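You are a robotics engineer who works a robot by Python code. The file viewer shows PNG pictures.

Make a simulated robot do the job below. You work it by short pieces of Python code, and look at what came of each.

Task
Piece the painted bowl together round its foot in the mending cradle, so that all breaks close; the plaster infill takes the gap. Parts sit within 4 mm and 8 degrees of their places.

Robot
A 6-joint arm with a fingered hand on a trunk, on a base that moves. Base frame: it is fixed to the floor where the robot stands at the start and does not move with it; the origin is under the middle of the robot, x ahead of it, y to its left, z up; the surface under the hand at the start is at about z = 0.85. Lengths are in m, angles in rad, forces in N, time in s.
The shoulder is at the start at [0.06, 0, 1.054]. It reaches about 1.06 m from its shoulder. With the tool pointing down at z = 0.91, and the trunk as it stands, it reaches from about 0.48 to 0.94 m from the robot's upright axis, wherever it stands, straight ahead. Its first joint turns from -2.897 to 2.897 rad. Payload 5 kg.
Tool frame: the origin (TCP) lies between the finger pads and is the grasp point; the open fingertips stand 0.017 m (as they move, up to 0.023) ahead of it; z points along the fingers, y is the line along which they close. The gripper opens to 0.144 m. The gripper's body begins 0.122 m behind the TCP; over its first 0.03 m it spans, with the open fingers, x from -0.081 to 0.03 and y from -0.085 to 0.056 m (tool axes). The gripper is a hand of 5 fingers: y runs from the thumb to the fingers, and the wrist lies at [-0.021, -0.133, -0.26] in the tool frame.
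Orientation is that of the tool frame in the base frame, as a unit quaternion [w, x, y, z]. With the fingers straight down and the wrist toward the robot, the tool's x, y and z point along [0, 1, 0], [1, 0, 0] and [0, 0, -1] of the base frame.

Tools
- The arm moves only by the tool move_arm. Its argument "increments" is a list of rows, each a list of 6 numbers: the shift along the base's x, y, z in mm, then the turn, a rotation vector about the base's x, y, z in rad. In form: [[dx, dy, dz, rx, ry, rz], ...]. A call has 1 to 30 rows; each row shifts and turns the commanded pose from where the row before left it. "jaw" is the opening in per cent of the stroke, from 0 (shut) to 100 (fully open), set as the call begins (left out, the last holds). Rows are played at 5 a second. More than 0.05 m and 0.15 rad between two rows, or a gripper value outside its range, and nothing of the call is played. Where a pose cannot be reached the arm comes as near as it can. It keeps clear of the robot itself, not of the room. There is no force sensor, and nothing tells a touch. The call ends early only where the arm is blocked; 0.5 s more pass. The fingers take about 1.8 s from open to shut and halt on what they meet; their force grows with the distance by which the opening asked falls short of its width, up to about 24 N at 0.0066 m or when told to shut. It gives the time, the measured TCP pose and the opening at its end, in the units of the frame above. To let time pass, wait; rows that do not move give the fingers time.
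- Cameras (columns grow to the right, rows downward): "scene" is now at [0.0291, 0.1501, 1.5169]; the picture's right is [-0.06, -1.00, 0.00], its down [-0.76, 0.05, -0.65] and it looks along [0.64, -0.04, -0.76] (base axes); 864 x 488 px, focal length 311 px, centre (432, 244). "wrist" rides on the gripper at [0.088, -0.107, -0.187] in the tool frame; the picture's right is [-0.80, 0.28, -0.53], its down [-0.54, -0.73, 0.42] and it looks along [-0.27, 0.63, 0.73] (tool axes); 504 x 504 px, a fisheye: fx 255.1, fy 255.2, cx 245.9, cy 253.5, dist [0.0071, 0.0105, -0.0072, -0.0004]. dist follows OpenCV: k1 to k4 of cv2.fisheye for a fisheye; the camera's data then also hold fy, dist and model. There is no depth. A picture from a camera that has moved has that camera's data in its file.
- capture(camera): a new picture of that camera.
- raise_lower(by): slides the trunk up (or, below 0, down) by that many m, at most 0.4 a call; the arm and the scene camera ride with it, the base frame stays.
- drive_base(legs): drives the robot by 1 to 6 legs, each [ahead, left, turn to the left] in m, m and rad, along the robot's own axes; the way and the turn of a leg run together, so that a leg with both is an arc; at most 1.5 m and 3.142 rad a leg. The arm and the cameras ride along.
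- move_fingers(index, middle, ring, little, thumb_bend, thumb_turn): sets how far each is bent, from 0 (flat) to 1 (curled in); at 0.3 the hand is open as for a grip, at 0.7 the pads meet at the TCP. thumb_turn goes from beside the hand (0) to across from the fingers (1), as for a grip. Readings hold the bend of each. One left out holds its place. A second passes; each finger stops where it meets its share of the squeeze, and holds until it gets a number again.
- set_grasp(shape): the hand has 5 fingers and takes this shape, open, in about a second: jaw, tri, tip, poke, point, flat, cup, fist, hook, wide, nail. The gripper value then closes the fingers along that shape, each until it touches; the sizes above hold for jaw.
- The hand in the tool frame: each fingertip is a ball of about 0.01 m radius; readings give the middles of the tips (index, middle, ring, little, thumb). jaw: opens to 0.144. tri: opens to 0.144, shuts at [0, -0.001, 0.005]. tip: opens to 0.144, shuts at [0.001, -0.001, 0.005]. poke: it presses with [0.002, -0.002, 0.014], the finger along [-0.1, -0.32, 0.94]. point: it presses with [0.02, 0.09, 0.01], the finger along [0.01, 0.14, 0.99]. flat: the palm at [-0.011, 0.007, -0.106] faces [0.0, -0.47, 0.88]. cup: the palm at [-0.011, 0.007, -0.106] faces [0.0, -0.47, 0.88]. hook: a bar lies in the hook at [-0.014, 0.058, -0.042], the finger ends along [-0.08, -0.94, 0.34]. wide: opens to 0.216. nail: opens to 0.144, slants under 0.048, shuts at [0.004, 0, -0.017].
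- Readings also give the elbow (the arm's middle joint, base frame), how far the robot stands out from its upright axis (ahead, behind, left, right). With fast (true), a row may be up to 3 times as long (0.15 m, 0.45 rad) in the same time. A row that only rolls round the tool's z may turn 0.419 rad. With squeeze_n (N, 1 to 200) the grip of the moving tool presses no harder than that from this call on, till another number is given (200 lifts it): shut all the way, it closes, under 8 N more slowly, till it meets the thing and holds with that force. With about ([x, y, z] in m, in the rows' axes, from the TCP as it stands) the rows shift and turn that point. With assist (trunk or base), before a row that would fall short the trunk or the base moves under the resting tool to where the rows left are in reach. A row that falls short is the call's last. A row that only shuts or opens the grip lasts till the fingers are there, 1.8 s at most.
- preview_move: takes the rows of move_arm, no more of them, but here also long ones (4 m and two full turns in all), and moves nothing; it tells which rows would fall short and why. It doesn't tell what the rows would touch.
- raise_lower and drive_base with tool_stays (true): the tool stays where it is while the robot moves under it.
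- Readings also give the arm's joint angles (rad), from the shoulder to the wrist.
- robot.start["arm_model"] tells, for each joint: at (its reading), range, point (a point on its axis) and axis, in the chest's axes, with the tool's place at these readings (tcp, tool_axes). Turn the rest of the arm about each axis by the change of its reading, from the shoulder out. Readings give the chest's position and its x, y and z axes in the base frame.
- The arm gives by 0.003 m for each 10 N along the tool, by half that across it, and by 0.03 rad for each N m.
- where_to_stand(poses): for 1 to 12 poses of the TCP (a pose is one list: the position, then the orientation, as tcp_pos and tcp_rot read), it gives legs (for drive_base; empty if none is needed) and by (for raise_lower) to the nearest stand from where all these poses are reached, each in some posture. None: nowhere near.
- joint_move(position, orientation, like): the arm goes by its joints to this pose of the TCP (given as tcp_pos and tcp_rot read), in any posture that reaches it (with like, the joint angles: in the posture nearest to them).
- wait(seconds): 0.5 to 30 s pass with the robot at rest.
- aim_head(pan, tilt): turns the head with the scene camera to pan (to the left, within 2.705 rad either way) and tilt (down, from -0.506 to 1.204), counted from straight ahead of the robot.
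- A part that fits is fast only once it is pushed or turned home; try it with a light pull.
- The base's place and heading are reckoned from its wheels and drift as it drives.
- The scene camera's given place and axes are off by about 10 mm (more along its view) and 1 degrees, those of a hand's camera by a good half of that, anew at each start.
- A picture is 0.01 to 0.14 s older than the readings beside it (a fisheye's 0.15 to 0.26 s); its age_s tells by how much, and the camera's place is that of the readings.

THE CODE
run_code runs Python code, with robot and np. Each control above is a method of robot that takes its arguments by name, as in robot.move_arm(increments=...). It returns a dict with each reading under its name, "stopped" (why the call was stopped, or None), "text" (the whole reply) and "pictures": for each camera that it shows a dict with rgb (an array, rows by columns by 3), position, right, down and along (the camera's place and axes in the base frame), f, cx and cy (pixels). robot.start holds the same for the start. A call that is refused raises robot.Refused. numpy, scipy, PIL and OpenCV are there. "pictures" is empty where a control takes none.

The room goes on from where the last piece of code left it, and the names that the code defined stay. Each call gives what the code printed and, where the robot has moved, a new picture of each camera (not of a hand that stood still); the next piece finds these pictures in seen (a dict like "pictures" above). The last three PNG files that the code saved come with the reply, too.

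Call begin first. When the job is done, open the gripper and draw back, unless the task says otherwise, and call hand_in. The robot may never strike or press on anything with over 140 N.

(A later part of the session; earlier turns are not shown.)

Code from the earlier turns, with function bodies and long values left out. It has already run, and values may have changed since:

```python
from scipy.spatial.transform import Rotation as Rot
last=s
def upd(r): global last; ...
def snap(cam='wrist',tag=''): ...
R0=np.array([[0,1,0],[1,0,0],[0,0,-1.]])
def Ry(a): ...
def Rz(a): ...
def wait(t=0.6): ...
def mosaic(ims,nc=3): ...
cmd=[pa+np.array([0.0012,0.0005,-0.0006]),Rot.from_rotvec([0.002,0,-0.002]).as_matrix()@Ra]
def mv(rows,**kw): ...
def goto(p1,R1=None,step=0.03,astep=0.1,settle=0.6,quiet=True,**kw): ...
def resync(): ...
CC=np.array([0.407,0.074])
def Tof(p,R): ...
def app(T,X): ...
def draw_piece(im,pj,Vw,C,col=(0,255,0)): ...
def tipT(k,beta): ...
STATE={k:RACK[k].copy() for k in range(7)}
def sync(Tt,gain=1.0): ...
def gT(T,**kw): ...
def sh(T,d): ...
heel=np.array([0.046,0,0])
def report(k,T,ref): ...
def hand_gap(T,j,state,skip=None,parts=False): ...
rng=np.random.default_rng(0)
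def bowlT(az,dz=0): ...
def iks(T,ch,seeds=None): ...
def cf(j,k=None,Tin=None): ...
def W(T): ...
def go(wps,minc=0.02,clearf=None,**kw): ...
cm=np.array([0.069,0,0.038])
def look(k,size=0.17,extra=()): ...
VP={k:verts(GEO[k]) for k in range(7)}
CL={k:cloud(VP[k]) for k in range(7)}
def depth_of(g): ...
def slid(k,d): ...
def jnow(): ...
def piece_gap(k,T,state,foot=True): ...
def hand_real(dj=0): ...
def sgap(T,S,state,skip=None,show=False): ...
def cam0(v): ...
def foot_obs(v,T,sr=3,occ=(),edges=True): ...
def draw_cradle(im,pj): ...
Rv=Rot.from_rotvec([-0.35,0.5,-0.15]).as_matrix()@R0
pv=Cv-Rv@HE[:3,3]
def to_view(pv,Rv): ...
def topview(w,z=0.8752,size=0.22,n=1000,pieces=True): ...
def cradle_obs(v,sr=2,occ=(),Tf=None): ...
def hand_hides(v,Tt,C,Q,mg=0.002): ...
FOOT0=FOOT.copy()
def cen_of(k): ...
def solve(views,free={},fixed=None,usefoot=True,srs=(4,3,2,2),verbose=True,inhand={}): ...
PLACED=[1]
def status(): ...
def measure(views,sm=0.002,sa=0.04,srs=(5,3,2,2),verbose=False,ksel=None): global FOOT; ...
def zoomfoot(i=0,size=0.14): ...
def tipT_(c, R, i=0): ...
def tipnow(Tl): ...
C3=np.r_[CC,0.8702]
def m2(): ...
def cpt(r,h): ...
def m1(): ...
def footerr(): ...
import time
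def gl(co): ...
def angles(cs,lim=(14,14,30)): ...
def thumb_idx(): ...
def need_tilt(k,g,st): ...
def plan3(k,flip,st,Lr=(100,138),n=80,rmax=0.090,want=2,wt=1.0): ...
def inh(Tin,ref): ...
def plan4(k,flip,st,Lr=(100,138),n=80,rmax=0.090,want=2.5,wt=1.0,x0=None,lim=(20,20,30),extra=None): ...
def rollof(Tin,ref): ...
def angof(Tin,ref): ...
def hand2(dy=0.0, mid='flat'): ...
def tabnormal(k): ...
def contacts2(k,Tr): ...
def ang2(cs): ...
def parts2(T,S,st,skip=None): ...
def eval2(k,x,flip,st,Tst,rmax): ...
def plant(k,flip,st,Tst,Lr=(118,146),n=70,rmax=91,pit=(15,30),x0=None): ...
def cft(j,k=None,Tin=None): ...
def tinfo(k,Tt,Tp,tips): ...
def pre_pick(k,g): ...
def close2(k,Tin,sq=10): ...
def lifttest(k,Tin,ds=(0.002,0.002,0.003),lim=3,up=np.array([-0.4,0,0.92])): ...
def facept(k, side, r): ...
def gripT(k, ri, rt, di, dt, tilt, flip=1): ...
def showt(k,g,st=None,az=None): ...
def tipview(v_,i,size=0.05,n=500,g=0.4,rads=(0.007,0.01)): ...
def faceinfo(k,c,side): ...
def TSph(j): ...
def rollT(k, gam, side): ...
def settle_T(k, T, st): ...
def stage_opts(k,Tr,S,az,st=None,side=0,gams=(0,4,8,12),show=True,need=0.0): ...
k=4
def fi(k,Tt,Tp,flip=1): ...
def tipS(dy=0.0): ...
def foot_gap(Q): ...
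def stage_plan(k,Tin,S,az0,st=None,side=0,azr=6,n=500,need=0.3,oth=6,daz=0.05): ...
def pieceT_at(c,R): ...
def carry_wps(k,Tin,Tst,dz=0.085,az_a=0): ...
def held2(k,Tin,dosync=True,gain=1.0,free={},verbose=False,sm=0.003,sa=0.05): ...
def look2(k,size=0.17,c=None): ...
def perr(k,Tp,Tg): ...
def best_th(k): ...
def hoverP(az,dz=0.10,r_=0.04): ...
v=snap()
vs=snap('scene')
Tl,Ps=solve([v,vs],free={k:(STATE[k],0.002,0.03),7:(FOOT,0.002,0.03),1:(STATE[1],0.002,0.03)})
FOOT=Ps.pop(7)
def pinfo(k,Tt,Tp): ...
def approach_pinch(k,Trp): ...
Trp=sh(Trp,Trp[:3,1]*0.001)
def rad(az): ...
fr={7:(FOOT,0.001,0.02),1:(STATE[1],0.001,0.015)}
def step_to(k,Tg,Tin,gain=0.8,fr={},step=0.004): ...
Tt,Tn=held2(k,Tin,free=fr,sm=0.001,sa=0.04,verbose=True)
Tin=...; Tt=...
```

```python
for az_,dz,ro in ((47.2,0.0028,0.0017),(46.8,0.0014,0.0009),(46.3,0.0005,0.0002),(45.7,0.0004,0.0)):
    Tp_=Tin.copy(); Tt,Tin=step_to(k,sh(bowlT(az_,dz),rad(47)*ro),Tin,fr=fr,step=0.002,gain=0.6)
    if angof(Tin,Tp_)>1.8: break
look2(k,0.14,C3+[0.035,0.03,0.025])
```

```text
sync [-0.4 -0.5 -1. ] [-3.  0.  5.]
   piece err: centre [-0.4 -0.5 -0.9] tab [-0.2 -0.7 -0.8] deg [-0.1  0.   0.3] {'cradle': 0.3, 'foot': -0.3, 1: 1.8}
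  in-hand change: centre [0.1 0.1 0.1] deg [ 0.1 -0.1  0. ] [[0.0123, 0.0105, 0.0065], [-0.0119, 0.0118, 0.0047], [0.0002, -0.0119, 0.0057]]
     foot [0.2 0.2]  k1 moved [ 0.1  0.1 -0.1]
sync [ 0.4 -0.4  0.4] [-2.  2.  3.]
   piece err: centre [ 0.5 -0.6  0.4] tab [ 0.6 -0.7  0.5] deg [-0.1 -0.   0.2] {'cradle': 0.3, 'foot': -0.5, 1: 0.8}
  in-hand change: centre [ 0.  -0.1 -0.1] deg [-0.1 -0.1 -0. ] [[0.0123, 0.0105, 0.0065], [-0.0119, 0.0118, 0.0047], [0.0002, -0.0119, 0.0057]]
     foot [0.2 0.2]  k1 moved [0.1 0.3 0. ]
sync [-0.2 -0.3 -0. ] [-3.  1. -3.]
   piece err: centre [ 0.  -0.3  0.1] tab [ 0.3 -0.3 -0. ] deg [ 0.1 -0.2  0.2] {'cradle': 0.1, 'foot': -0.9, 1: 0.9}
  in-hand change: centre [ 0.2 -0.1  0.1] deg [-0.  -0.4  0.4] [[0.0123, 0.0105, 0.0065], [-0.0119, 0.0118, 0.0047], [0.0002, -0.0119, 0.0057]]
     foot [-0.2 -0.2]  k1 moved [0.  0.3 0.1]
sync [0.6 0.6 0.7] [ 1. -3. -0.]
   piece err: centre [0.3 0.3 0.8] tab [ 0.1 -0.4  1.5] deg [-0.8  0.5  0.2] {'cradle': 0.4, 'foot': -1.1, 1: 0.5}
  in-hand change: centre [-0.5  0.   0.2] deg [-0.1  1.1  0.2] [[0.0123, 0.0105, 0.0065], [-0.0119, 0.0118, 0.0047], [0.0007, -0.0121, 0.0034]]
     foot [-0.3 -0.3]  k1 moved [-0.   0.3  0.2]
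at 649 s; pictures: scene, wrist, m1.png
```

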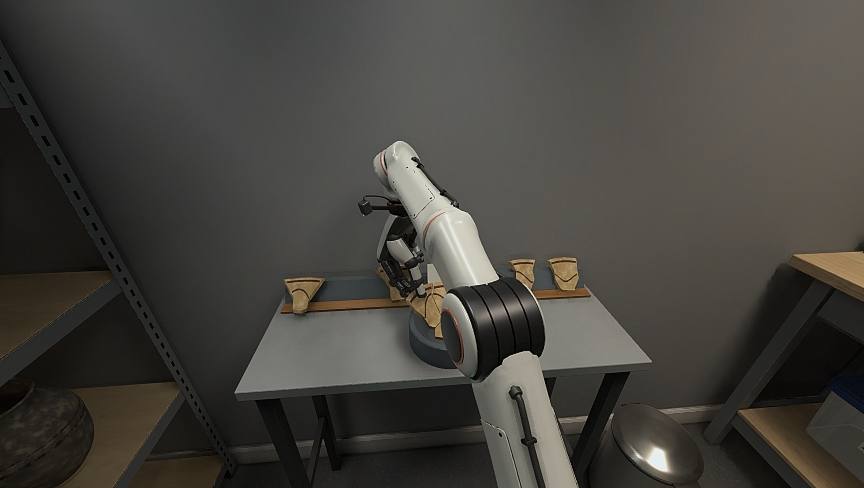

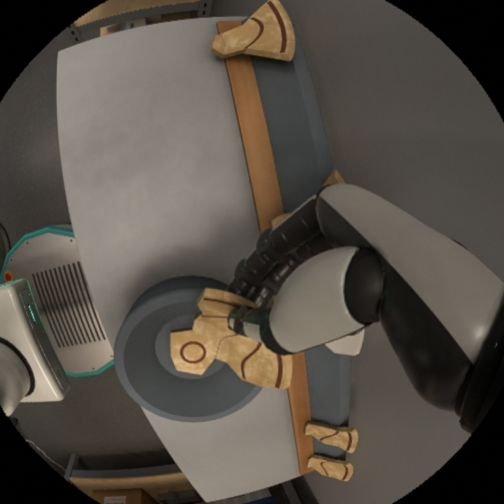

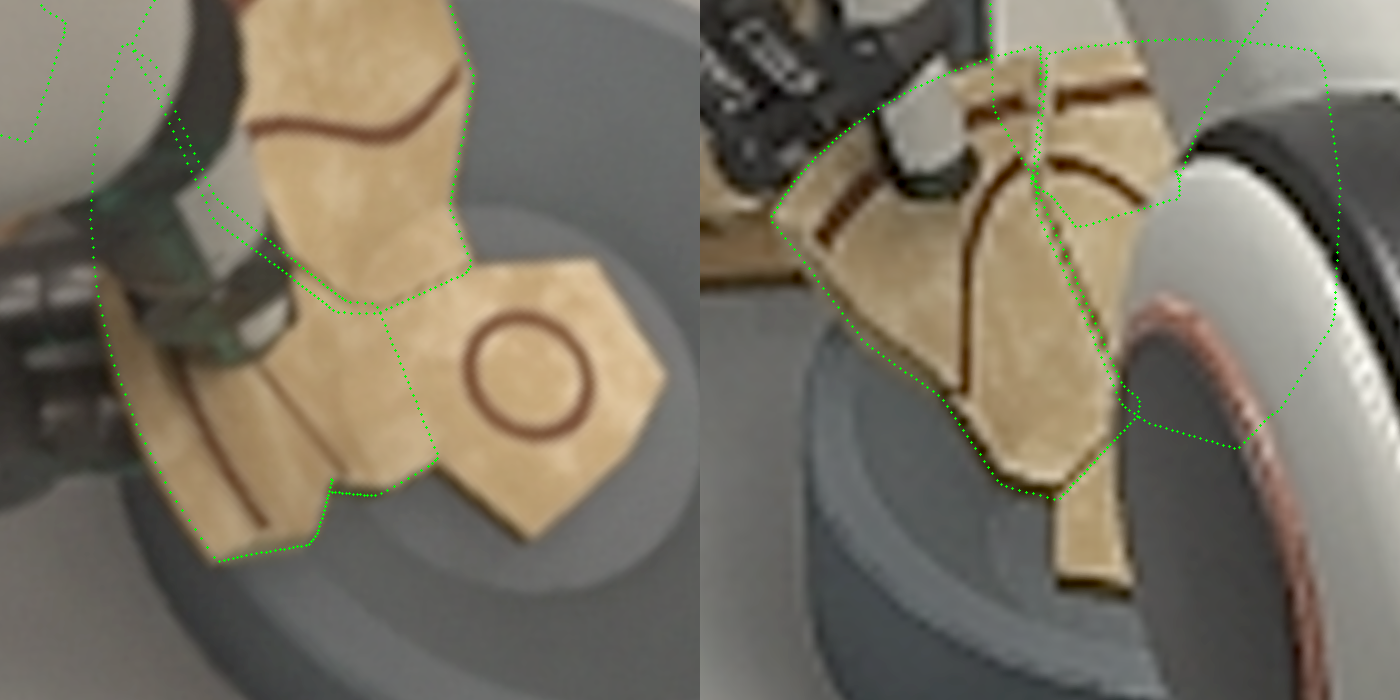

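```python
def release_pinch(k,Tt,Tin,j=13):
    global FOOT
    STATE[k]=Tt@Tin
    if k not in PLACED: PLACED.append(k)
    if 7 in held2.Ps: FOOT=held2.Ps[7]
    mv([[0]*6]*3,jaw=j); wait(0.6); v=snap(); Tl,Ps=solve([v],free={k:(STATE[k],0.001,0.02)},verbose=False); pinfo(k,Tl[0],Ps[k]); report(k,Ps[k],STATE[k])
    b_=-cmd[1][:,2]; goto(cmd[0]+b_*0.03,step=0.006,settle=0); goto(cmd[0]+[0,0,0.04],step=0.02)
release_pinch(k,Tt,Tin)
print(pv,Rv)
to_view(pv,Rv); v=snap(); vs=snap('scene'); Tl=measure([v,vs],verbose=True); sync(Tl[0])
def showtop(extra=True):
    im,pj=topview(solve.cams[0],size=0.26,n=900); im2=im.copy()
    for m in PLACED: draw_piece(im2,pj,app(STATE[m],VP[m]),solve.cams[0]['position'])
    mosaic([im,im2],2).save('m1.png')
showtop()
```

```text
['idx gap 19.7 s 12.2', 'mid gap 19.5 s 13.1', 'th gap 16.6 s 11.1']
k 4 heel shift [-0.3  0.2 -0.4] turn deg [-0.4 -0.5  0.3] rim [0.4761 0.1463 0.9401] minz 0.8712
!! [ -1.2486   1.0826 -14.5299] time: 654.6
tcp_pos: [0.4849, 0.1557, 0.9805]
tcp_rot: [-0.132, 0.369, 0.863, -0.32]
gripper_width: 0.0168
shape: tri
bend: [0.64, 0.65, 0.95, 0.96, 0.66, 1.0]
fingertips: [[0.0117, 0.0189, 0.0058], [-0.0122, 0.0193, 0.0062], [-0.0352, -0.0095, -0.0785], [-0.0512, -0.0121, -0.0876], [-0.0004, -0.0216, 0.0055]]
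joint angles: [-0.284, 0.913, 0.0, 0.229, -1.286, 2.81, -1.742]
elbow: [0.2032, 0.0845, 1.0603]
out of reach, approached as far as the arm can: row 3 (row 3: joint 5 at its end (1 is at the shoulder); short by 0.015 m and 0.0 rad)
joints allow a turn about the tool's z of: [0.0, 0.0]
trunk travel left (down, up): [-0.285, 0.305]
robot x, y, heading: [-0.1503, 0.0026, -0.0]
stands out: [0.769, 0.319, 0.319, 0.319]
chest position: [-0.1464, 0.0012, 0.8752]
chest axes: [[1.0, 0.001, -0.0016], [-0.001, 1.0, -0.001], [0.0016, 0.001, 1.0]]
head pan, tilt: [-0.08, 0.499]
Traceback (most recent call last):
  File "code139", line 8, in <module>
    release_pinch(k,Tt,Tin)
    ~~~~~~~~~~~~~^^^^^^^^^^
  File "code139", line 7, in release_pinch
    b_=-cmd[1][:,2]; goto(cmd[0]+b_*0.03,step=0.006,settle=0); goto(cmd[0]+[0,0,0.04],step=0.02)
                                                               ~~~~^^^^^^^^^^^^^^^^^^^^^^^^^^^^^
  File "code13", line 16, in goto
    r=mv(rows[:30],**kw); rows=rows[30:]
  File "code13", line 10, in mv
    print('!!',(p-cmd[0])*1000,r['text']); raise Exception('move stopped or off')
                                           ^^^^^^^^^^^^^^^^^^^^^^^^^^^^^^^^^^^^^^
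Exception: move stopped or off
at 655 s; pictures: scene, wrist
```

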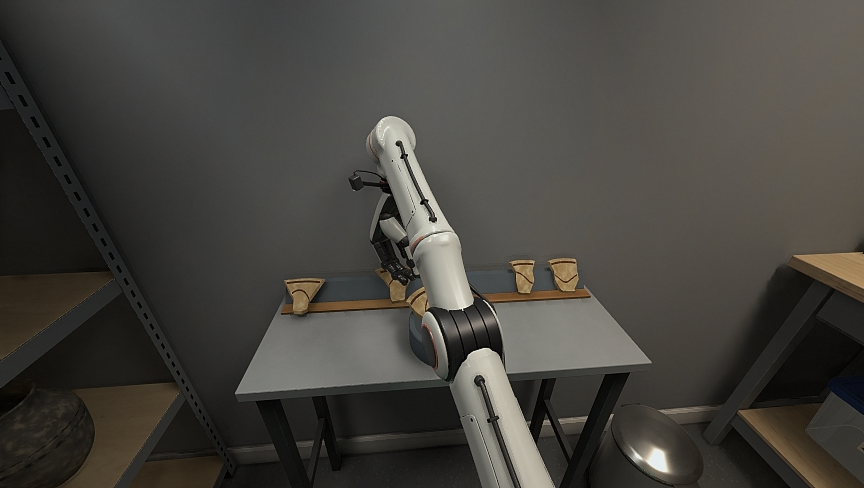

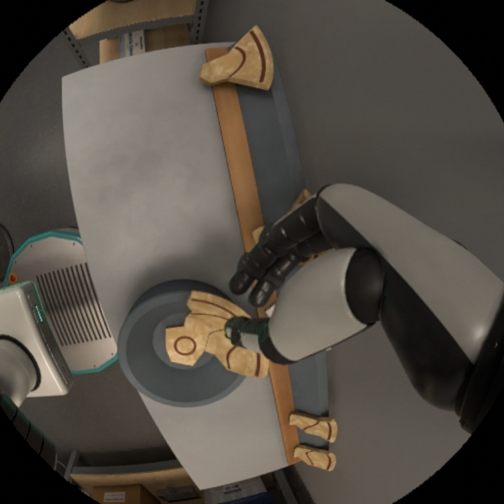

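```python
resync(); print(pv,Rv)
go([(cmd[0]+[-0.04,-0.01,0.0],Rz(35)@Ry(25)@R0)],minc=0.01,clearf=cf(13))
to_view(pv,Rv); v=snap(); vs=snap('scene'); Tl=measure([v,vs],verbose=True); sync(Tl[0])
def showtop():
    im,pj=topview(solve.cams[0],size=0.26,n=900); im2=im.copy()
    for m in PLACED: draw_piece(im2,pj,app(STATE[m],VP[m]),solve.cams[0]['position'])
    mosaic([im,im2],2).save('m1.png')
showtop()
```

```text
[ 0.4072 -0.0923  0.9438] [[ 0.0557  0.8682 -0.4931]
 [ 0.9299 -0.225  -0.2911]
 [-0.3637 -0.4423 -0.8198]]
Traceback (most recent call last):
  File "code140", line 2, in <module>
    go([(cmd[0]+[-0.04,-0.01,0.0],Rz(35)@Ry(25)@R0)],minc=0.01,clearf=cf(13))
    ~~^^^^^^^^^^^^^^^^^^^^^^^^^^^^^^^^^^^^^^^^^^^^^^^^^^^^^^^^^^^^^^^^^^^^^^^
  File "code48", line 8, in go
    if c['clear']<minc or c['ikerr']>1e-3 or c['jump']>0.6: raise Exception('path bad '+str(c))
                                                            ^^^^^^^^^^^^^^^^^^^^^^^^^^^^^^^^^^^
Exception: path bad {'clear': 0.013, 'ikerr': 0.0, 'jump': 0.63, 'm5': 1.75, 'q': array([-0.222 ,  0.3021,  0.    ,  1.191 , -0.4606,  1.7513, -0.9307])}
at 655 s; pictures: none, as the robot has not moved
```

```python
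goto(cmd[0]+[-0.015,-0.003,-0.002],step=0.003)
go([(cmd[0]+[-0.03,-0.01,0.01],Rz(35)@Ry(25)@R0)],minc=0.01,clearf=cf(13),step=0.015,astep=0.06)
pv=np.array([0.4072,-0.0923,0.975])
to_view(pv,Rv); v=snap(); vs=snap('scene'); Tl=measure([v,vs],verbose=True); sync(Tl[0])
def showtop():
    im,pj=topview(solve.cams[0],size=0.3,n=900); im2=im.copy()
    for m in PLACED: draw_piece(im2,pj,app(STATE[m],VP[m]),solve.cams[0]['position'])
    mosaic([im,im2],2).save('m1.png')
showtop()
```

```text
err mm [ 0.5 -6.  -0.6] mrad [ 1. -3. -2.]
err mm [ 0.6 -5.8 -0.5] mrad [-1. -3. -2.]
obs [(0, 2, 19, 0.6), (0, 3, 71, 0.5), (0, 5, 77, 0.5), (0, 1, 123, 0.3), (0, 4, 142, 0.3), (0, 7, 70, 0.1), (0, -1, 101, 0.2), (1, 0, 83, 0.4), (1, 2, 97, 0.4), (1, 3, 45, 0.6), (1, 1, 82, 0.5), (1, 4, 79, 0.4), (1, 7, 68, 0.2), (1, -1, 121, 0.2)]
cam corr [[-0.0, 1.1, -0.8, 0.7, 2.2, 1.8], [0.1, -0.6, 0.4, -0.2, 0.6, 1.5]]
piece 1 shift mm [-0.   0.2  0. ] turn deg [ 0.  -0.5  0.1] sd [0.1 0.1 0.2 0.3 0.2 0.1]
piece 4 shift mm [-0.9 -0.8 -1.1] turn deg [ 0.7  0.1 -0.1] sd [0.1 0.1 0.3 0.2 0.2 0.2]
piece 7 shift mm [-0.3 -0.5 -0. ] turn deg [-0.  -0.  -0.3] sd [0.1 0.1 0.1 0.1 0.1 0.5]
foot off mm [-0.6 -0.8] deg 0.8
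 k 1 centre [-0.5 -0.7 -0.1] heel [-0.8 -1.5  0.1] rim [-0.2  0.1 -0.3] deg [-1.1  0.5  0.4] max vertex 1.9
 k 4 centre [-0.8  0.3  0.1] heel [-1.2  0.4  0.3] rim [-0.5  0.3 -0.2] deg [0.4 0.5 0.3] max vertex 1.4
sync [ 0.9 -5.4 -0.6] [-0. -1. -3.]
at 662 s; pictures: scene, wrist, m1.png
```

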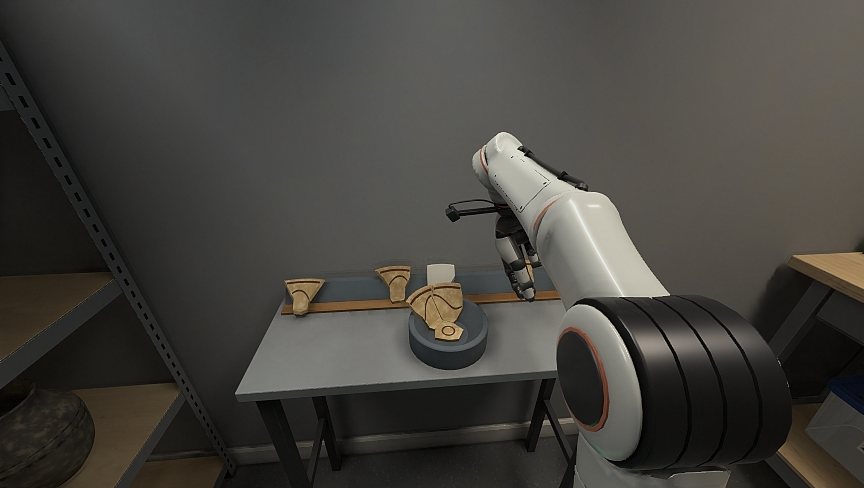

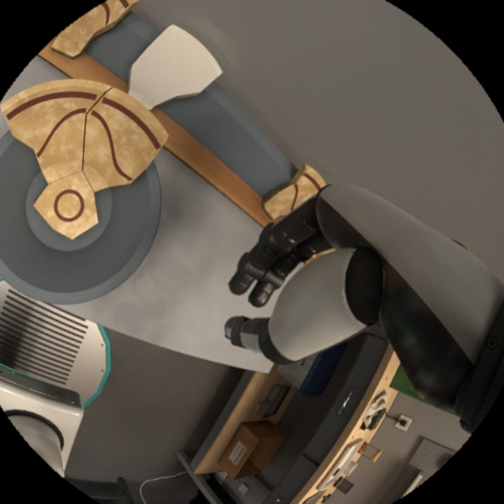

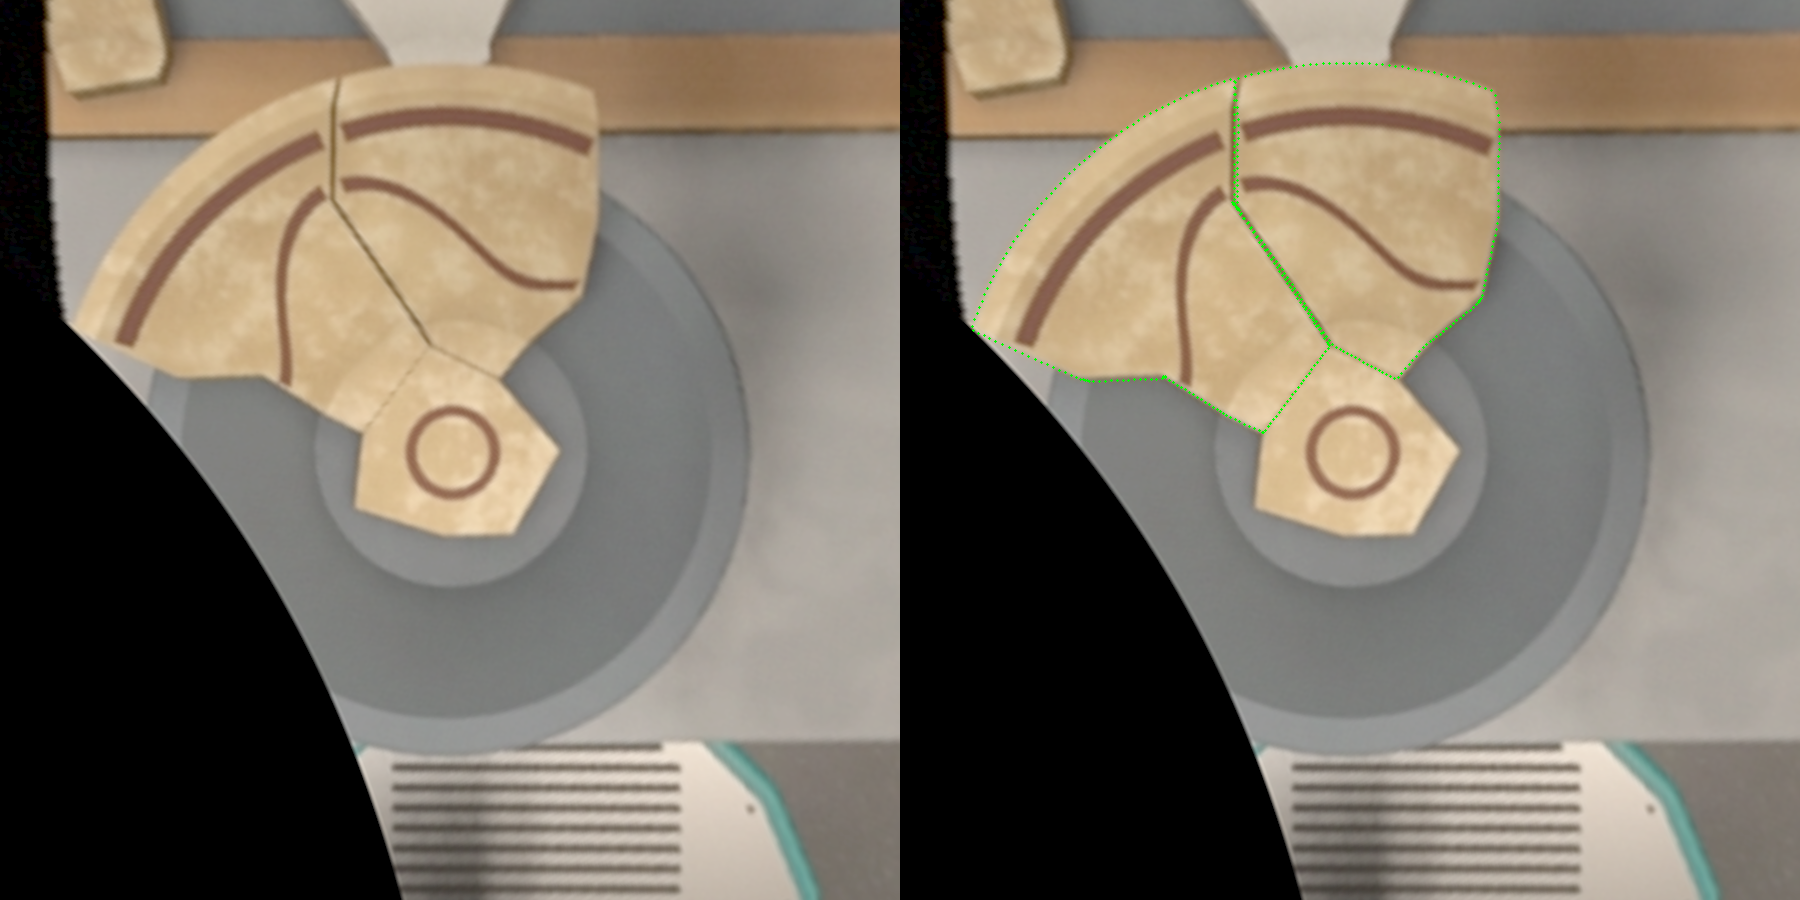

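```python
t0=time.time()
def trial(k_,par,d,az,st0=None,n=350,flip=1):
    st=dict(STATE if st0 is None else st0)
    if d is not None: st[k_]=slid(k_,d)
    g=gripT(k_,*par,flip=flip); print(k_,par,'slid',d,'A',g['A'].round(0),'hinge x %.0f'%(g['hinge'][0]*1000),parts2(st[k_]@g['Tr'],TSph(g['jo']),st,k_))
    if az is not None: stage_plan(k_,np.linalg.inv(g['Tr']),TSph(g['jc']+2),az,st=st,n=n)
    return g
trial(2,(58,58,6,2,26),0.0,None); trial(2,(58,58,6,2,26),0.012,None)
trial(2,(58,58,6,2,26),0.020,153); trial(2,(58,58,6,2,22),0.020,153)
trial(5,(73,73,6,2,30),0.0,None); trial(5,(73,73,6,2,30),0.012,None); trial(5,(73,73,6,2,30),0.02,171)
trial(6,(82,74,6,3,30),0.0,171)
print(time.time()-t0)
```

```text
2 (58, 58, 6, 2, 26) slid 0.0 A [7. 8.] hinge x 54 {'table': 20.8, 'rack': -3.0, 'cradle': 9.7, 1: 28.4, 3: 21.9, 4: -12.8}
2 (58, 58, 6, 2, 26) slid 0.012 A [7. 8.] hinge x 54 {'wall': 24.4, 'table': 19.5, 'rack': 2.9, 'cradle': 12.4, 1: 30.7, 3: 23.7, 4: -8.7}
2 (58, 58, 6, 2, 26) slid 0.02 A [7. 8.] hinge x 54 {'wall': 13.0, 'table': 18.6, 'rack': 6.6, 'cradle': 14.7, 1: 31.7, 3: 26.0, 4: -6.6}
x [154.    7.1   3.1   2.5   0.8] cost 38.0 com up 6.5 tab z 0.9 {'table': 33.8, 'cradle': -5.7, 1: 5.6, 4: 11.3} foot 0.6 rest -0.2 az 154.1
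2 (58, 58, 6, 2, 22) slid 0.02 A [7. 8.] hinge x 54 {'wall': -0.9, 'table': 18.6, 'rack': 6.6, 'cradle': 19.6, 3: 25.4, 4: -0.9}
x [157.5  10.2   4.8   2.5  -0.1] cost 31.7 com up 7.8 tab z -0.0 {'table': 34.2, 'cradle': -4.1, 1: 5.7, 4: 10.9} foot 0.5 rest -0.4 az 156.4
5 (73, 73, 6, 2, 30) slid 0.0 A [8. 7.] hinge x 69 {'rack': -4.7, 6: 19.0}
5 (73, 73, 6, 2, 30) slid 0.012 A [8. 7.] hinge x 69 {'wall': 22.7, 'rack': -2.5, 6: 21.7}
5 (73, 73, 6, 2, 30) slid 0.02 A [8. 7.] hinge x 69 {'wall': 9.8, 'table': 33.0, 'rack': 0.1, 6: 23.4}
x [173.2  10.1   2.3  -1.   -3.6] cost 6.3 com up 6.3 tab z -0.0 {'cradle': 0.3, 1: 14.5, 4: 13.7} foot 0.9 rest 3.2 az 171.1
6 (82, 74, 6, 3, 30) slid 0.0 A [12.  7.] hinge x 70 {'rack': 0.1, 5: 27.6}
x [173.9   9.7  -3.2  -2.1  -2.9] cost 5.7 com up 5.6 tab z 0.0 {'cradle': 0.9, 4: 21.6} foot 1.7 rest 3.4 az 172.2
28.041459321975708
at 662 s; pictures: none, as the robot has not moved
```

```python
def stage_plan(k,Tin,S,az0,st=None,side=0,azr=6,n=500,need=0.3,oth=5,daz=0.05,x0=None):
    st=STATE if st is None else st; iT=np.linalg.inv(Tin); low=CL[k][CL[k][:,2]<0.008][::2]
    def build(x):
        T=bowlT(x[0])@Tof([x[3]/1000,x[4]/1000,0],np.eye(3))@tipT(k,x[1])@rollT(k,x[2],side); return sh(settle_T(k,T,st),[0,0,x[5]/1000])
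    def cost(x):
        T=build(x); pr=parts2(T@iT,S,st,k); Q=app(T,low); Q2=Q.copy(); Q2[:,2]-=Q[:,2].min()-0.8702; fg=foot_gap(Q2)*1000; c_=app(T,cm); azc=np.degrees(np.arctan2(c_[1]-CC[1],c_[0]-CC[0])); rest=foot_gap(app(bowlT(azc),low))*1000
        return (c_[2]-0.8702-cm[2])*1000+0.6*(Q[:,2].min()-0.8702)*1000+6*max(0,need-pr.get('cradle',30))+2.5*max(0,oth-min([v_ for m,v_ in pr.items() if m!='cradle']+[30]))+5*max(0,0.6-fg)+3*max(0,-rest)+daz*abs((azc-az0+180)%360-180),T,pr,fg,rest,azc
    x=np.array([az0,10,4,1.5,0.,0.]) if x0 is None else x0.copy(); best=cost(x)
    for it in range(n):
        y=x+rng.normal(size=6)*[1.5,2,2,0.8,1.0,1.0]*(1 if it<n*0.6 else 0.35)*(rng.random(6)<0.5); y[0]=np.clip(y[0],az0-azr,az0+azr); y[1]=max(y[1],0); y[5]=max(y[5],0); c_=cost(y)
        if c_[0]<best[0]: x,best=y,c_
    stage_plan.x=x
    c_,T,pr,fg,rest,azc=best; print('   x',x.round(1),'cost %.1f'%c_,'com up %.1f'%((app(T,cm)[2]-0.8702-cm[2])*1000),'tab z %.1f'%((app(T,low)[:,2].min()-0.8702)*1000),pr,'foot %.1f rest %.1f az %.1f'%(fg,rest,azc)); stage_plan.T=T; return T
RES_={}
for az in (153,171):
    g=trial(2,(58,58,6,2,18),0.010,az,n=450); RES_[az]=stage_plan.T@g['Tr']
trial(2,(58,58,6,2,18),0.008,None); trial(2,(58,58,6,2,15),0.008,None)
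ch0=np.array(last['chest position'])
for dzc in (0,0.08,0.15):
    print('trunk +',dzc)
    for nm,T_ in (('st153',RES_[153]),('st171',RES_[171]),('p153',bowlT(153)@Trp),('p171',bowlT(171)@Trp),('p-189',bowlT(171)@Trp),('p92',bowlT(92)@Trp),('p-58',bowlT(-58,0.05)@Trp),('p0hi',bowlT(0,0.08)@Trp),('p-112',bowlT(-112)@Trp),('p-166',bowlT(-166)@Trp)):
        if nm!='p-189': print('  ',nm,np.round(iks(T_,ch0+[0,0,dzc]),2).tolist())
```

```text
2 (58, 58, 6, 2, 18) slid 0.01 A [7. 8.] hinge x 54 {'wall': -0.5, 'table': 19.7, 'rack': 1.9, 'cradle': 20.9, 3: 22.6, 4: -0.6}
   x [157.5  15.4   4.5   2.8   2.1   3.5] cost 17.6 com up 13.8 tab z 3.5 {'cradle': 0.3, 1: 5.7, 4: 12.4} foot 0.6 rest -0.5 az 157.7
2 (58, 58, 6, 2, 18) slid 0.01 A [7. 8.] hinge x 54 {'wall': -0.5, 'table': 19.7, 'rack': 1.9, 'cradle': 20.9, 3: 22.6, 4: -0.6}
   x [172.   15.2   4.3   3.3   1.7   4.4] cost 19.3 com up 14.6 tab z 4.4 {'cradle': 0.3, 1: 7.3, 4: 7.4} foot 0.6 rest -0.7 az 172.0
2 (58, 58, 6, 2, 18) slid 0.008 A [7. 8.] hinge x 54 {'wall': 3.3, 'table': 19.9, 'rack': 0.9, 'cradle': 20.0, 3: 22.3, 4: -1.8}
2 (58, 58, 6, 2, 15) slid 0.008 A [7. 8.] hinge x 54 {'wall': -7.2, 'table': 19.9, 'rack': 0.9, 'cradle': 23.6, 3: 22.1, 4: 2.4}
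trunk + 0
   st153 [[0.17, 0.32, 0.0, 1.56, 0.1, 1.96, -1.78], [0.17, 0.32, 0.0, 1.56, -1.76, -1.96, 2.64]]
   st171 [[0.12, 0.42, 0.0, 1.41, -0.12, 2.21, -2.06], [0.12, 0.42, 0.0, 1.41, -1.69, -2.21, 2.65]]
   p153 [[-0.41, -0.13, 0.0, 1.83, -0.54, 1.73, -2.79], [-0.41, -0.13, 0.0, 1.83, -2.63, -1.73, 1.41]]
   p171 [[-0.32, -0.23, 0.0, 1.92, -2.62, -1.73, 1.01]]
   p92 [[-0.41, 0.31, 0.0, 1.31, -0.6, 1.85, -1.78], [-0.41, 0.31, 0.0, 1.31, -2.57, -1.85, 2.53]]
   p-58 [[0.11, 0.33, 0.0, 1.16, -2.44, -2.04, -1.56], [0.11, 0.33, 0.0, 1.16, -0.67, 2.04, 0.21]]
   p0hi []
   p-112 [[0.13, -0.08, 0.0, 1.78, -2.59, -1.73, -0.79], [0.13, -0.08, 0.0, 1.78, -0.52, 1.73, 1.29]]
   p-166 [[-0.17, -0.29, 0.0, 1.97, -0.53, 1.73, 2.53], [-0.17, -0.29, 0.0, 1.97, -2.61, -1.73, 0.46]]
trunk + 0.08
   st153 [[0.17, 0.38, 0.0, 1.67, 0.19, 1.78, -1.81], [0.17, 0.38, 0.0, 1.67, -1.85, -1.78, 2.43]]
   st171 [[0.12, 0.48, 0.0, 1.53, -0.01, 2.0, -2.04], [0.12, 0.48, 0.0, 1.53, -1.83, -2.0, 2.42]]
   p153 [[-0.41, -0.1, 0.0, 1.99, -0.44, 1.47, -2.68], [-0.41, -0.1, 0.0, 1.99, -2.73, -1.47, 1.31]]
   p171 [[-0.32, -0.2, 0.0, 2.09, -2.73, -1.47, 0.91]]
   p92 [[-0.41, 0.32, 0.0, 1.49, -0.49, 1.6, -1.66], [-0.41, 0.32, 0.0, 1.49, -2.68, -1.6, 2.43]]
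   p-58 [[0.11, 0.31, 0.0, 1.38, -2.58, -1.76, -1.7], [0.11, 0.31, 0.0, 1.38, -0.53, 1.76, 0.35]]
   p0hi [[-0.08, 0.63, 0.0, 0.83, -0.71, 2.09, -0.63], [-0.08, 0.63, 0.0, 0.83, -2.43, -2.09, -2.35]]
   p-112 [[0.13, -0.05, 0.0, 1.94, -2.7, -1.48, -0.9], [0.13, -0.05, 0.0, 1.94, -0.41, 1.48, 1.39]]
   p-166 [[-0.17, -0.26, 0.0, 2.14, -0.43, 1.47, 2.64], [-0.17, -0.26, 0.0, 2.14, -2.71, -1.47, 0.35]]
trunk + 0.15
   st153 [[0.17, 0.47, 0.0, 1.73, 0.27, 1.64, -1.85], [0.17, 0.47, 0.0, 1.73, -1.89, -1.64, 2.27]]
   st171 [[0.12, 0.56, 0.0, 1.59, 0.07, 1.84, -2.05], [0.12, 0.56, 0.0, 1.59, -1.91, -1.84, 2.26]]
   p153 [[-0.41, -0.04, 0.0, 2.11, -0.36, 1.25, -2.6], [-0.41, -0.04, 0.0, 2.11, -2.81, -1.25, 1.23]]
   p171 [[-0.32, -0.13, 0.0, 2.21, -2.81, -1.24, 0.83]]
   p92 [[-0.41, 0.37, 0.0, 1.6, -0.41, 1.4, -1.58], [-0.41, 0.37, 0.0, 1.6, -2.76, -1.4, 2.35]]
   p-58 [[0.11, 0.34, 0.0, 1.52, -2.67, -1.54, -1.79], [0.11, 0.34, 0.0, 1.52, -0.44, 1.54, 0.44]]
   p0hi [[-0.08, 0.6, 0.0, 1.05, -0.57, 1.82, -0.49], [-0.08, 0.6, 0.0, 1.05, -2.57, -1.82, -2.49]]
   p-112 [[0.13, 0.01, 0.0, 2.05, -2.77, -1.26, -0.98], [0.13, 0.01, 0.0, 2.05, -0.33, 1.26, 1.46]]
   p-166 [[-0.17, -0.19, 0.0, 2.26, -0.34, 1.24, 2.72], [-0.17, -0.19, 0.0, 2.26, -2.8, -1.24, 0.27]]
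at 662 s; pictures: none, as the robot has not moved
```

```python
def trial0(k_,par,d,az,st0=None,n=400):
    st=dict(STATE if st0 is None else st0)
    if d is not None: st[k_]=slid(k_,d)
    g=gripT(k_,*par,flip=0); print(k_,par,'slid',d,'A',g['A'].round(0),parts2(st[k_]@g['Tr'],TSph(g['jo']),st,k_))
    T_=stage_plan(k_,np.linalg.inv(g['Tr']),TSph(g['jc']+2),az,st=st,n=n,side=1)
    for dzc in (0,0.1,0.2):
        print('    trunk',dzc,'rack',np.round(iks(st[k_]@g['Tr'],ch0+[0,0,dzc]),2).tolist(),'stage',np.round(iks(T_@g['Tr'],ch0+[0,0,dzc]),2).tolist())
    return g
g=trial0(2,(58,58,6,2,24),0.012,171)
g=trial0(2,(58,58,6,2,30),0.012,171)
g=trial0(2,(58,58,6,2,30),0.012,-60)
```

```text
2 (58, 58, 6, 2, 24) slid 0.012 A [8. 7.] {'table': 19.3, 'rack': 1.8, 3: 25.4, 4: 26.7}
   x [174.4  19.2  -2.5   2.2  -0.5   4. ] cost 19.5 com up 15.0 tab z 4.0 {'cradle': 0.3, 4: 24.6} foot 0.8 rest -0.7 az 171.6
    trunk 0 rack [[-0.11, 0.43, 0.0, 1.32, 0.26, 1.37, -2.13], [-0.11, 0.43, 0.0, 1.32, -2.11, -1.37, 1.79]] stage []
    trunk 0.1 rack [[-0.11, 0.49, 0.0, 1.48, 0.4, 1.16, -2.22], [-0.11, 0.49, 0.0, 1.48, -2.11, -1.16, 1.56]] stage []
    trunk 0.2 rack [[-0.11, 0.61, 0.0, 1.56, 0.56, 0.99, -2.34], [-0.11, 0.61, 0.0, 1.56, -2.05, -0.99, 1.33]] stage [[-0.3, 0.81, 0.0, 1.31, -1.29, 2.45, 0.85], [-0.3, 0.81, 0.0, 1.31, -2.54, -2.45, -0.4]]
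2 (58, 58, 6, 2, 30) slid 0.012 A [8. 7.] {'table': 19.2, 'rack': 1.8, 3: 25.9, 4: 20.0}
   x [170.7  20.1   1.7   3.1   3.8   1.8] cost 17.5 com up 13.8 tab z 1.8 {'wall': 6.0, 'rack': 19.5, 'cradle': 0.2, 4: 16.4} foot 0.6 rest -0.7 az 172.0
    trunk 0 rack [[-0.12, 0.36, 0.0, 1.44, 0.34, 1.22, -2.19], [-0.12, 0.36, 0.0, 1.44, -2.13, -1.22, 1.63]] stage []
    trunk 0.1 rack [[-0.12, 0.42, 0.0, 1.59, 0.51, 1.02, -2.3], [-0.12, 0.42, 0.0, 1.59, -2.09, -1.02, 1.39]] stage []
    trunk 0.2 rack [[-0.12, 0.55, 0.0, 1.67, 0.7, 0.86, -2.47], [-0.12, 0.55, 0.0, 1.67, -1.99, -0.86, 1.13]] stage [[-0.28, 0.93, 0.0, 1.17, -1.58, 2.78, 0.48], [-0.28, 0.93, 0.0, 1.17, -2.28, -2.78, -0.22]]
2 (58, 58, 6, 2, 30) slid 0.012 A [8. 7.] {'table': 19.2, 'rack': 1.8, 3: 25.9, 4: 20.0}
   x [-55.8  37.5   3.6   5.    3.3   1.5] cost 21.6 com up 18.6 tab z 1.5 {'table': 5.0, 'cradle': 4.9, 1: 4.2, 4: 9.9} foot 0.6 rest 0.0 az -58.4
    trunk 0 rack [[-0.12, 0.36, 0.0, 1.44, 0.34, 1.22, -2.19], [-0.12, 0.36, 0.0, 1.44, -2.13, -1.22, 1.63]] stage [[-0.5, -0.27, 0.0, 2.49, -2.16, 0.86, 0.75], [-0.5, -0.27, 0.0, 2.49, 1.43, -0.86, -1.94]]
    trunk 0.1 rack [[-0.12, 0.42, 0.0, 1.59, 0.51, 1.02, -2.3], [-0.12, 0.42, 0.0, 1.59, -2.09, -1.02, 1.39]] stage []
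    trunk 0.2 rack [[-0.12, 0.55, 0.0, 1.67, 0.7, 0.86, -2.47], [-0.12, 0.55, 0.0, 1.67, -1.99, -0.86, 1.13]] stage []
at 662 s; pictures: none, as the robot has not moved
```

```python
upd(robot.raise_lower(by=0.09)); resync(); print(last['chest position'],cmd[0])
upd(robot.set_grasp(shape='tip')); mv([[0]*6]*2,jaw=80,squeeze_n=200); wait(1.0); print(np.array(last['fingertips']).round(4)[[0,4]])
k=2; Rk=STATE[k][:3,:3]
def pushT(k,side,r,d,tilt,gap,R=None):
    p,n_=facept(k,side,r/1000); p=p-[0,0,d/1000]; c=app(STATE[k],p+n_*(0.009+gap/1000))
    R=Ry(-tilt)@Rz(-90)@R0 if R is None else R
    return tipT_(c,R,0)
for tilt in (22,28):
    T_=pushT(2,1,82,5,tilt,4); print(tilt,T_[:3,2].round(2),parts2(T_,tipS(),STATE))
```

```text
[-0.1468, 0.0013, 0.9649] [ 0.4095 -0.0966  1.0647]
[[-0.0007  0.0674  0.0064]
 [ 0.0004 -0.069   0.0043]]
22 [ 0.37  0.   -0.93] {'wall': 21.0, 'rack': 2.2, 2: 4.0, 3: 21.9, 4: 28.9}
28 [ 0.47  0.   -0.88] {'rack': 2.2, 2: 4.0, 3: 22.0, 4: 21.3}
at 668 s; pictures: scene, wrist
```

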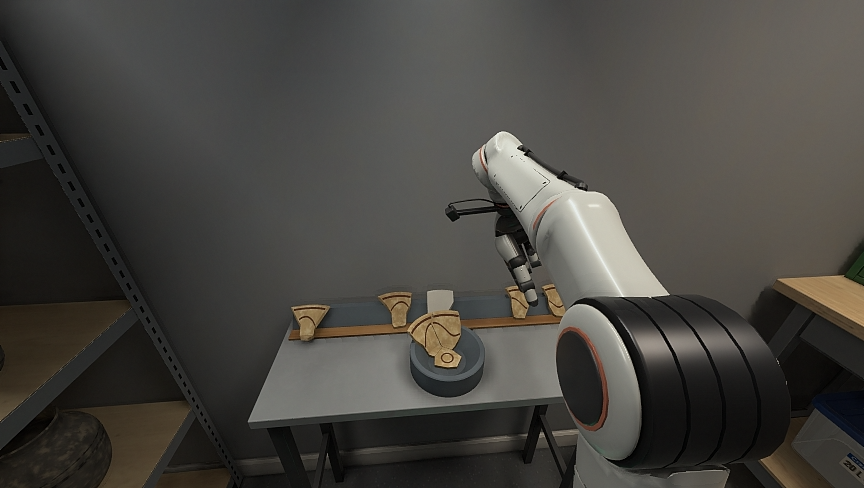

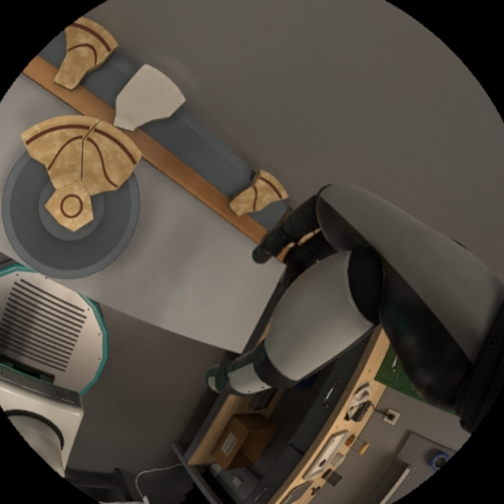

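```python
Tg=pushT(2,1,80,5.5,26,4); back=-Tg[:3,2]
go([(np.array([0.45,0.1,1.06]),Ry(-20)@Rz(-60)@R0),W(sh(Tg,back*0.09+[0,0,0.02])),W(sh(Tg,back*0.04))],minc=0.01,clearf=cft(80))
v=snap(); Tl,Ps=solve([v],free={k:(STATE[k],0.002,0.03)},verbose=True); report(k,Ps[k],STATE[k]); sync(Tl[0])
for d in (0.015,0.004,0):
    gT(sh(Tg,back*d),step=0.008); v=snap(); Tl,Ps=solve([v],free={k:(STATE[k],0.0006,0.008)},verbose=False); sync(sh(Tl[0],app(STATE[k],cm)-app(Ps[k],cm)))
fi(k,Tl[0],Ps[k]); P0=STATE[k].copy(); Pk=P0.copy()
for it in range(3):
    goto(cmd[0]+[0,0.004,0],step=0.002); v=snap(); Tl,Ps=solve([v],free={k:(Pk,0.004,0.05)},srs=(7,5,3,2),verbose=False); Pk=Ps[k]; report(k,Pk,P0); fi(k,Tl[0],Pk)
    if angof(Pk,P0)>5: break
look(k,0.17)
```

```text
obs [(0, 3, 52, 0.4), (0, 2, 147, 0.4)]
cam corr [[-0.8, 0.4, -1.2, 1.7, -0.3, -0.3]]
piece 2 shift mm [-0.2  0.7 -0. ] turn deg [-0.2  0.  -0.1] sd [0.3 0.7 0.8 0.3 0.3 0.2]
k 2 heel shift [-0.2  0.6 -0. ] turn deg [-0.2  0.  -0.1] rim [0.6044 0.1937 0.931 ] minz 0.8619
sync [ 0.1 -0.6  0.4] [-3. -1. -4.]
sync [-1.9 -0.9  0.4] [-4. -1. -4.]
sync [-0.5 -1.  -0.6] [ 4. -3.  5.]
sync [-0.2  0.1  0.3] [ 3.  2. -5.]
   idx ['d 13.0 r 79.4 under top 4.5'] th []
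k 2 heel shift [-6.3  2.2  0.8] turn deg [-0.6  5.   1.8] rim [0.604  0.1976 0.9269] minz 0.8628
   idx ['d 11.8 r 81.1 under top 6.4'] th []
at 681 s; pictures: scene, wrist, m1.png
```

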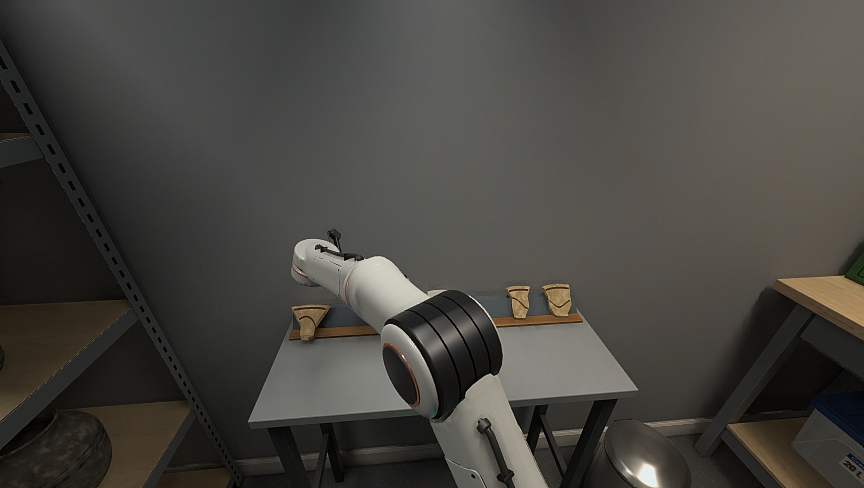

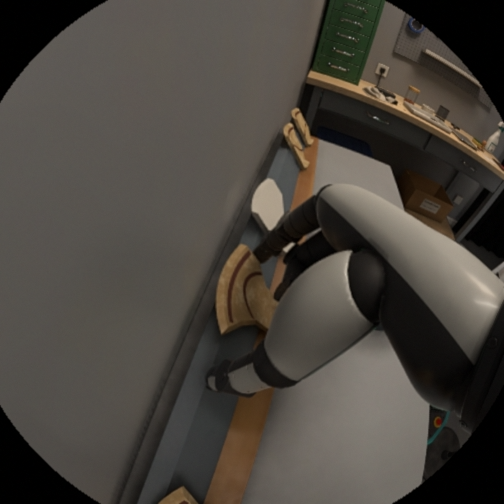

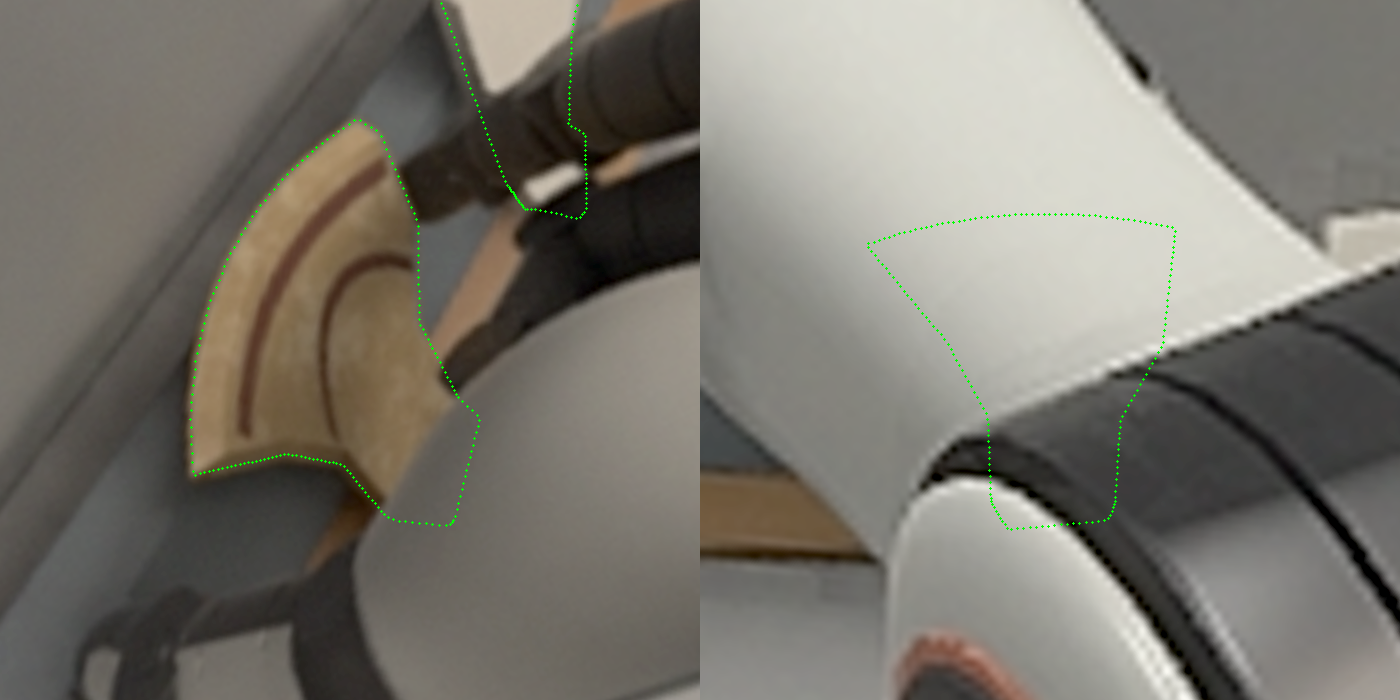

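```python
for it in range(7):
    STATE[k]=Pk; p_,n_=facept(k,1,0.080); c=app(Pk,p_-[0,0,0.006]+n_*0.009)+[0,0.004,0]; T_=tipT_(c,Tg[:3,:3],0)
    rk=parts2(T_,tipS(),STATE,k)
    if rk['rack']<1.0: T_=sh(T_,np.array([-0.79,0,0.62])*(1.0-rk['rack'])/1000)
    sync(Tl[0],0.7); gT(T_,step=0.0012); v=snap(); Tl,Ps=solve([v],free={k:(Pk,0.004,0.05)},srs=(7,5,3,2),verbose=False); Pk=Ps[k]; report(k,Pk,P0); fi(k,Tl[0],Pk)
    D=np.linalg.inv(P0)@Pk; hs_=(app(D,heel)-heel)*1000
    if hs_[0]<-20 or hs_[1]>26 or abs(np.degrees(Rot.from_matrix(D[:3,:3]).as_rotvec())[[0,2]]).max()>7: break
STATE[k]=Pk; look(k,0.17)
```

```text
sync [ 1.   0.5 -0.8] [-0.  0.  0.]
k 2 heel shift [-16.3   5.8   2.1] turn deg [-3.  11.8  3.9] rim [0.601  0.2061 0.9205] minz 0.8639
   idx ['d 11.3 r 83.1 under top 7.3'] th []
sync [0.8 0.1 0.9] [2. 3. 4.]
k 2 heel shift [-22.9   8.4   1.6] turn deg [-5.2 15.6  5.7] rim [0.5976 0.213  0.9151] minz 0.8631
   idx ['d 10.9 r 82.6 under top 7.0'] th []
at 686 s; pictures: scene, wrist, m1.png
```

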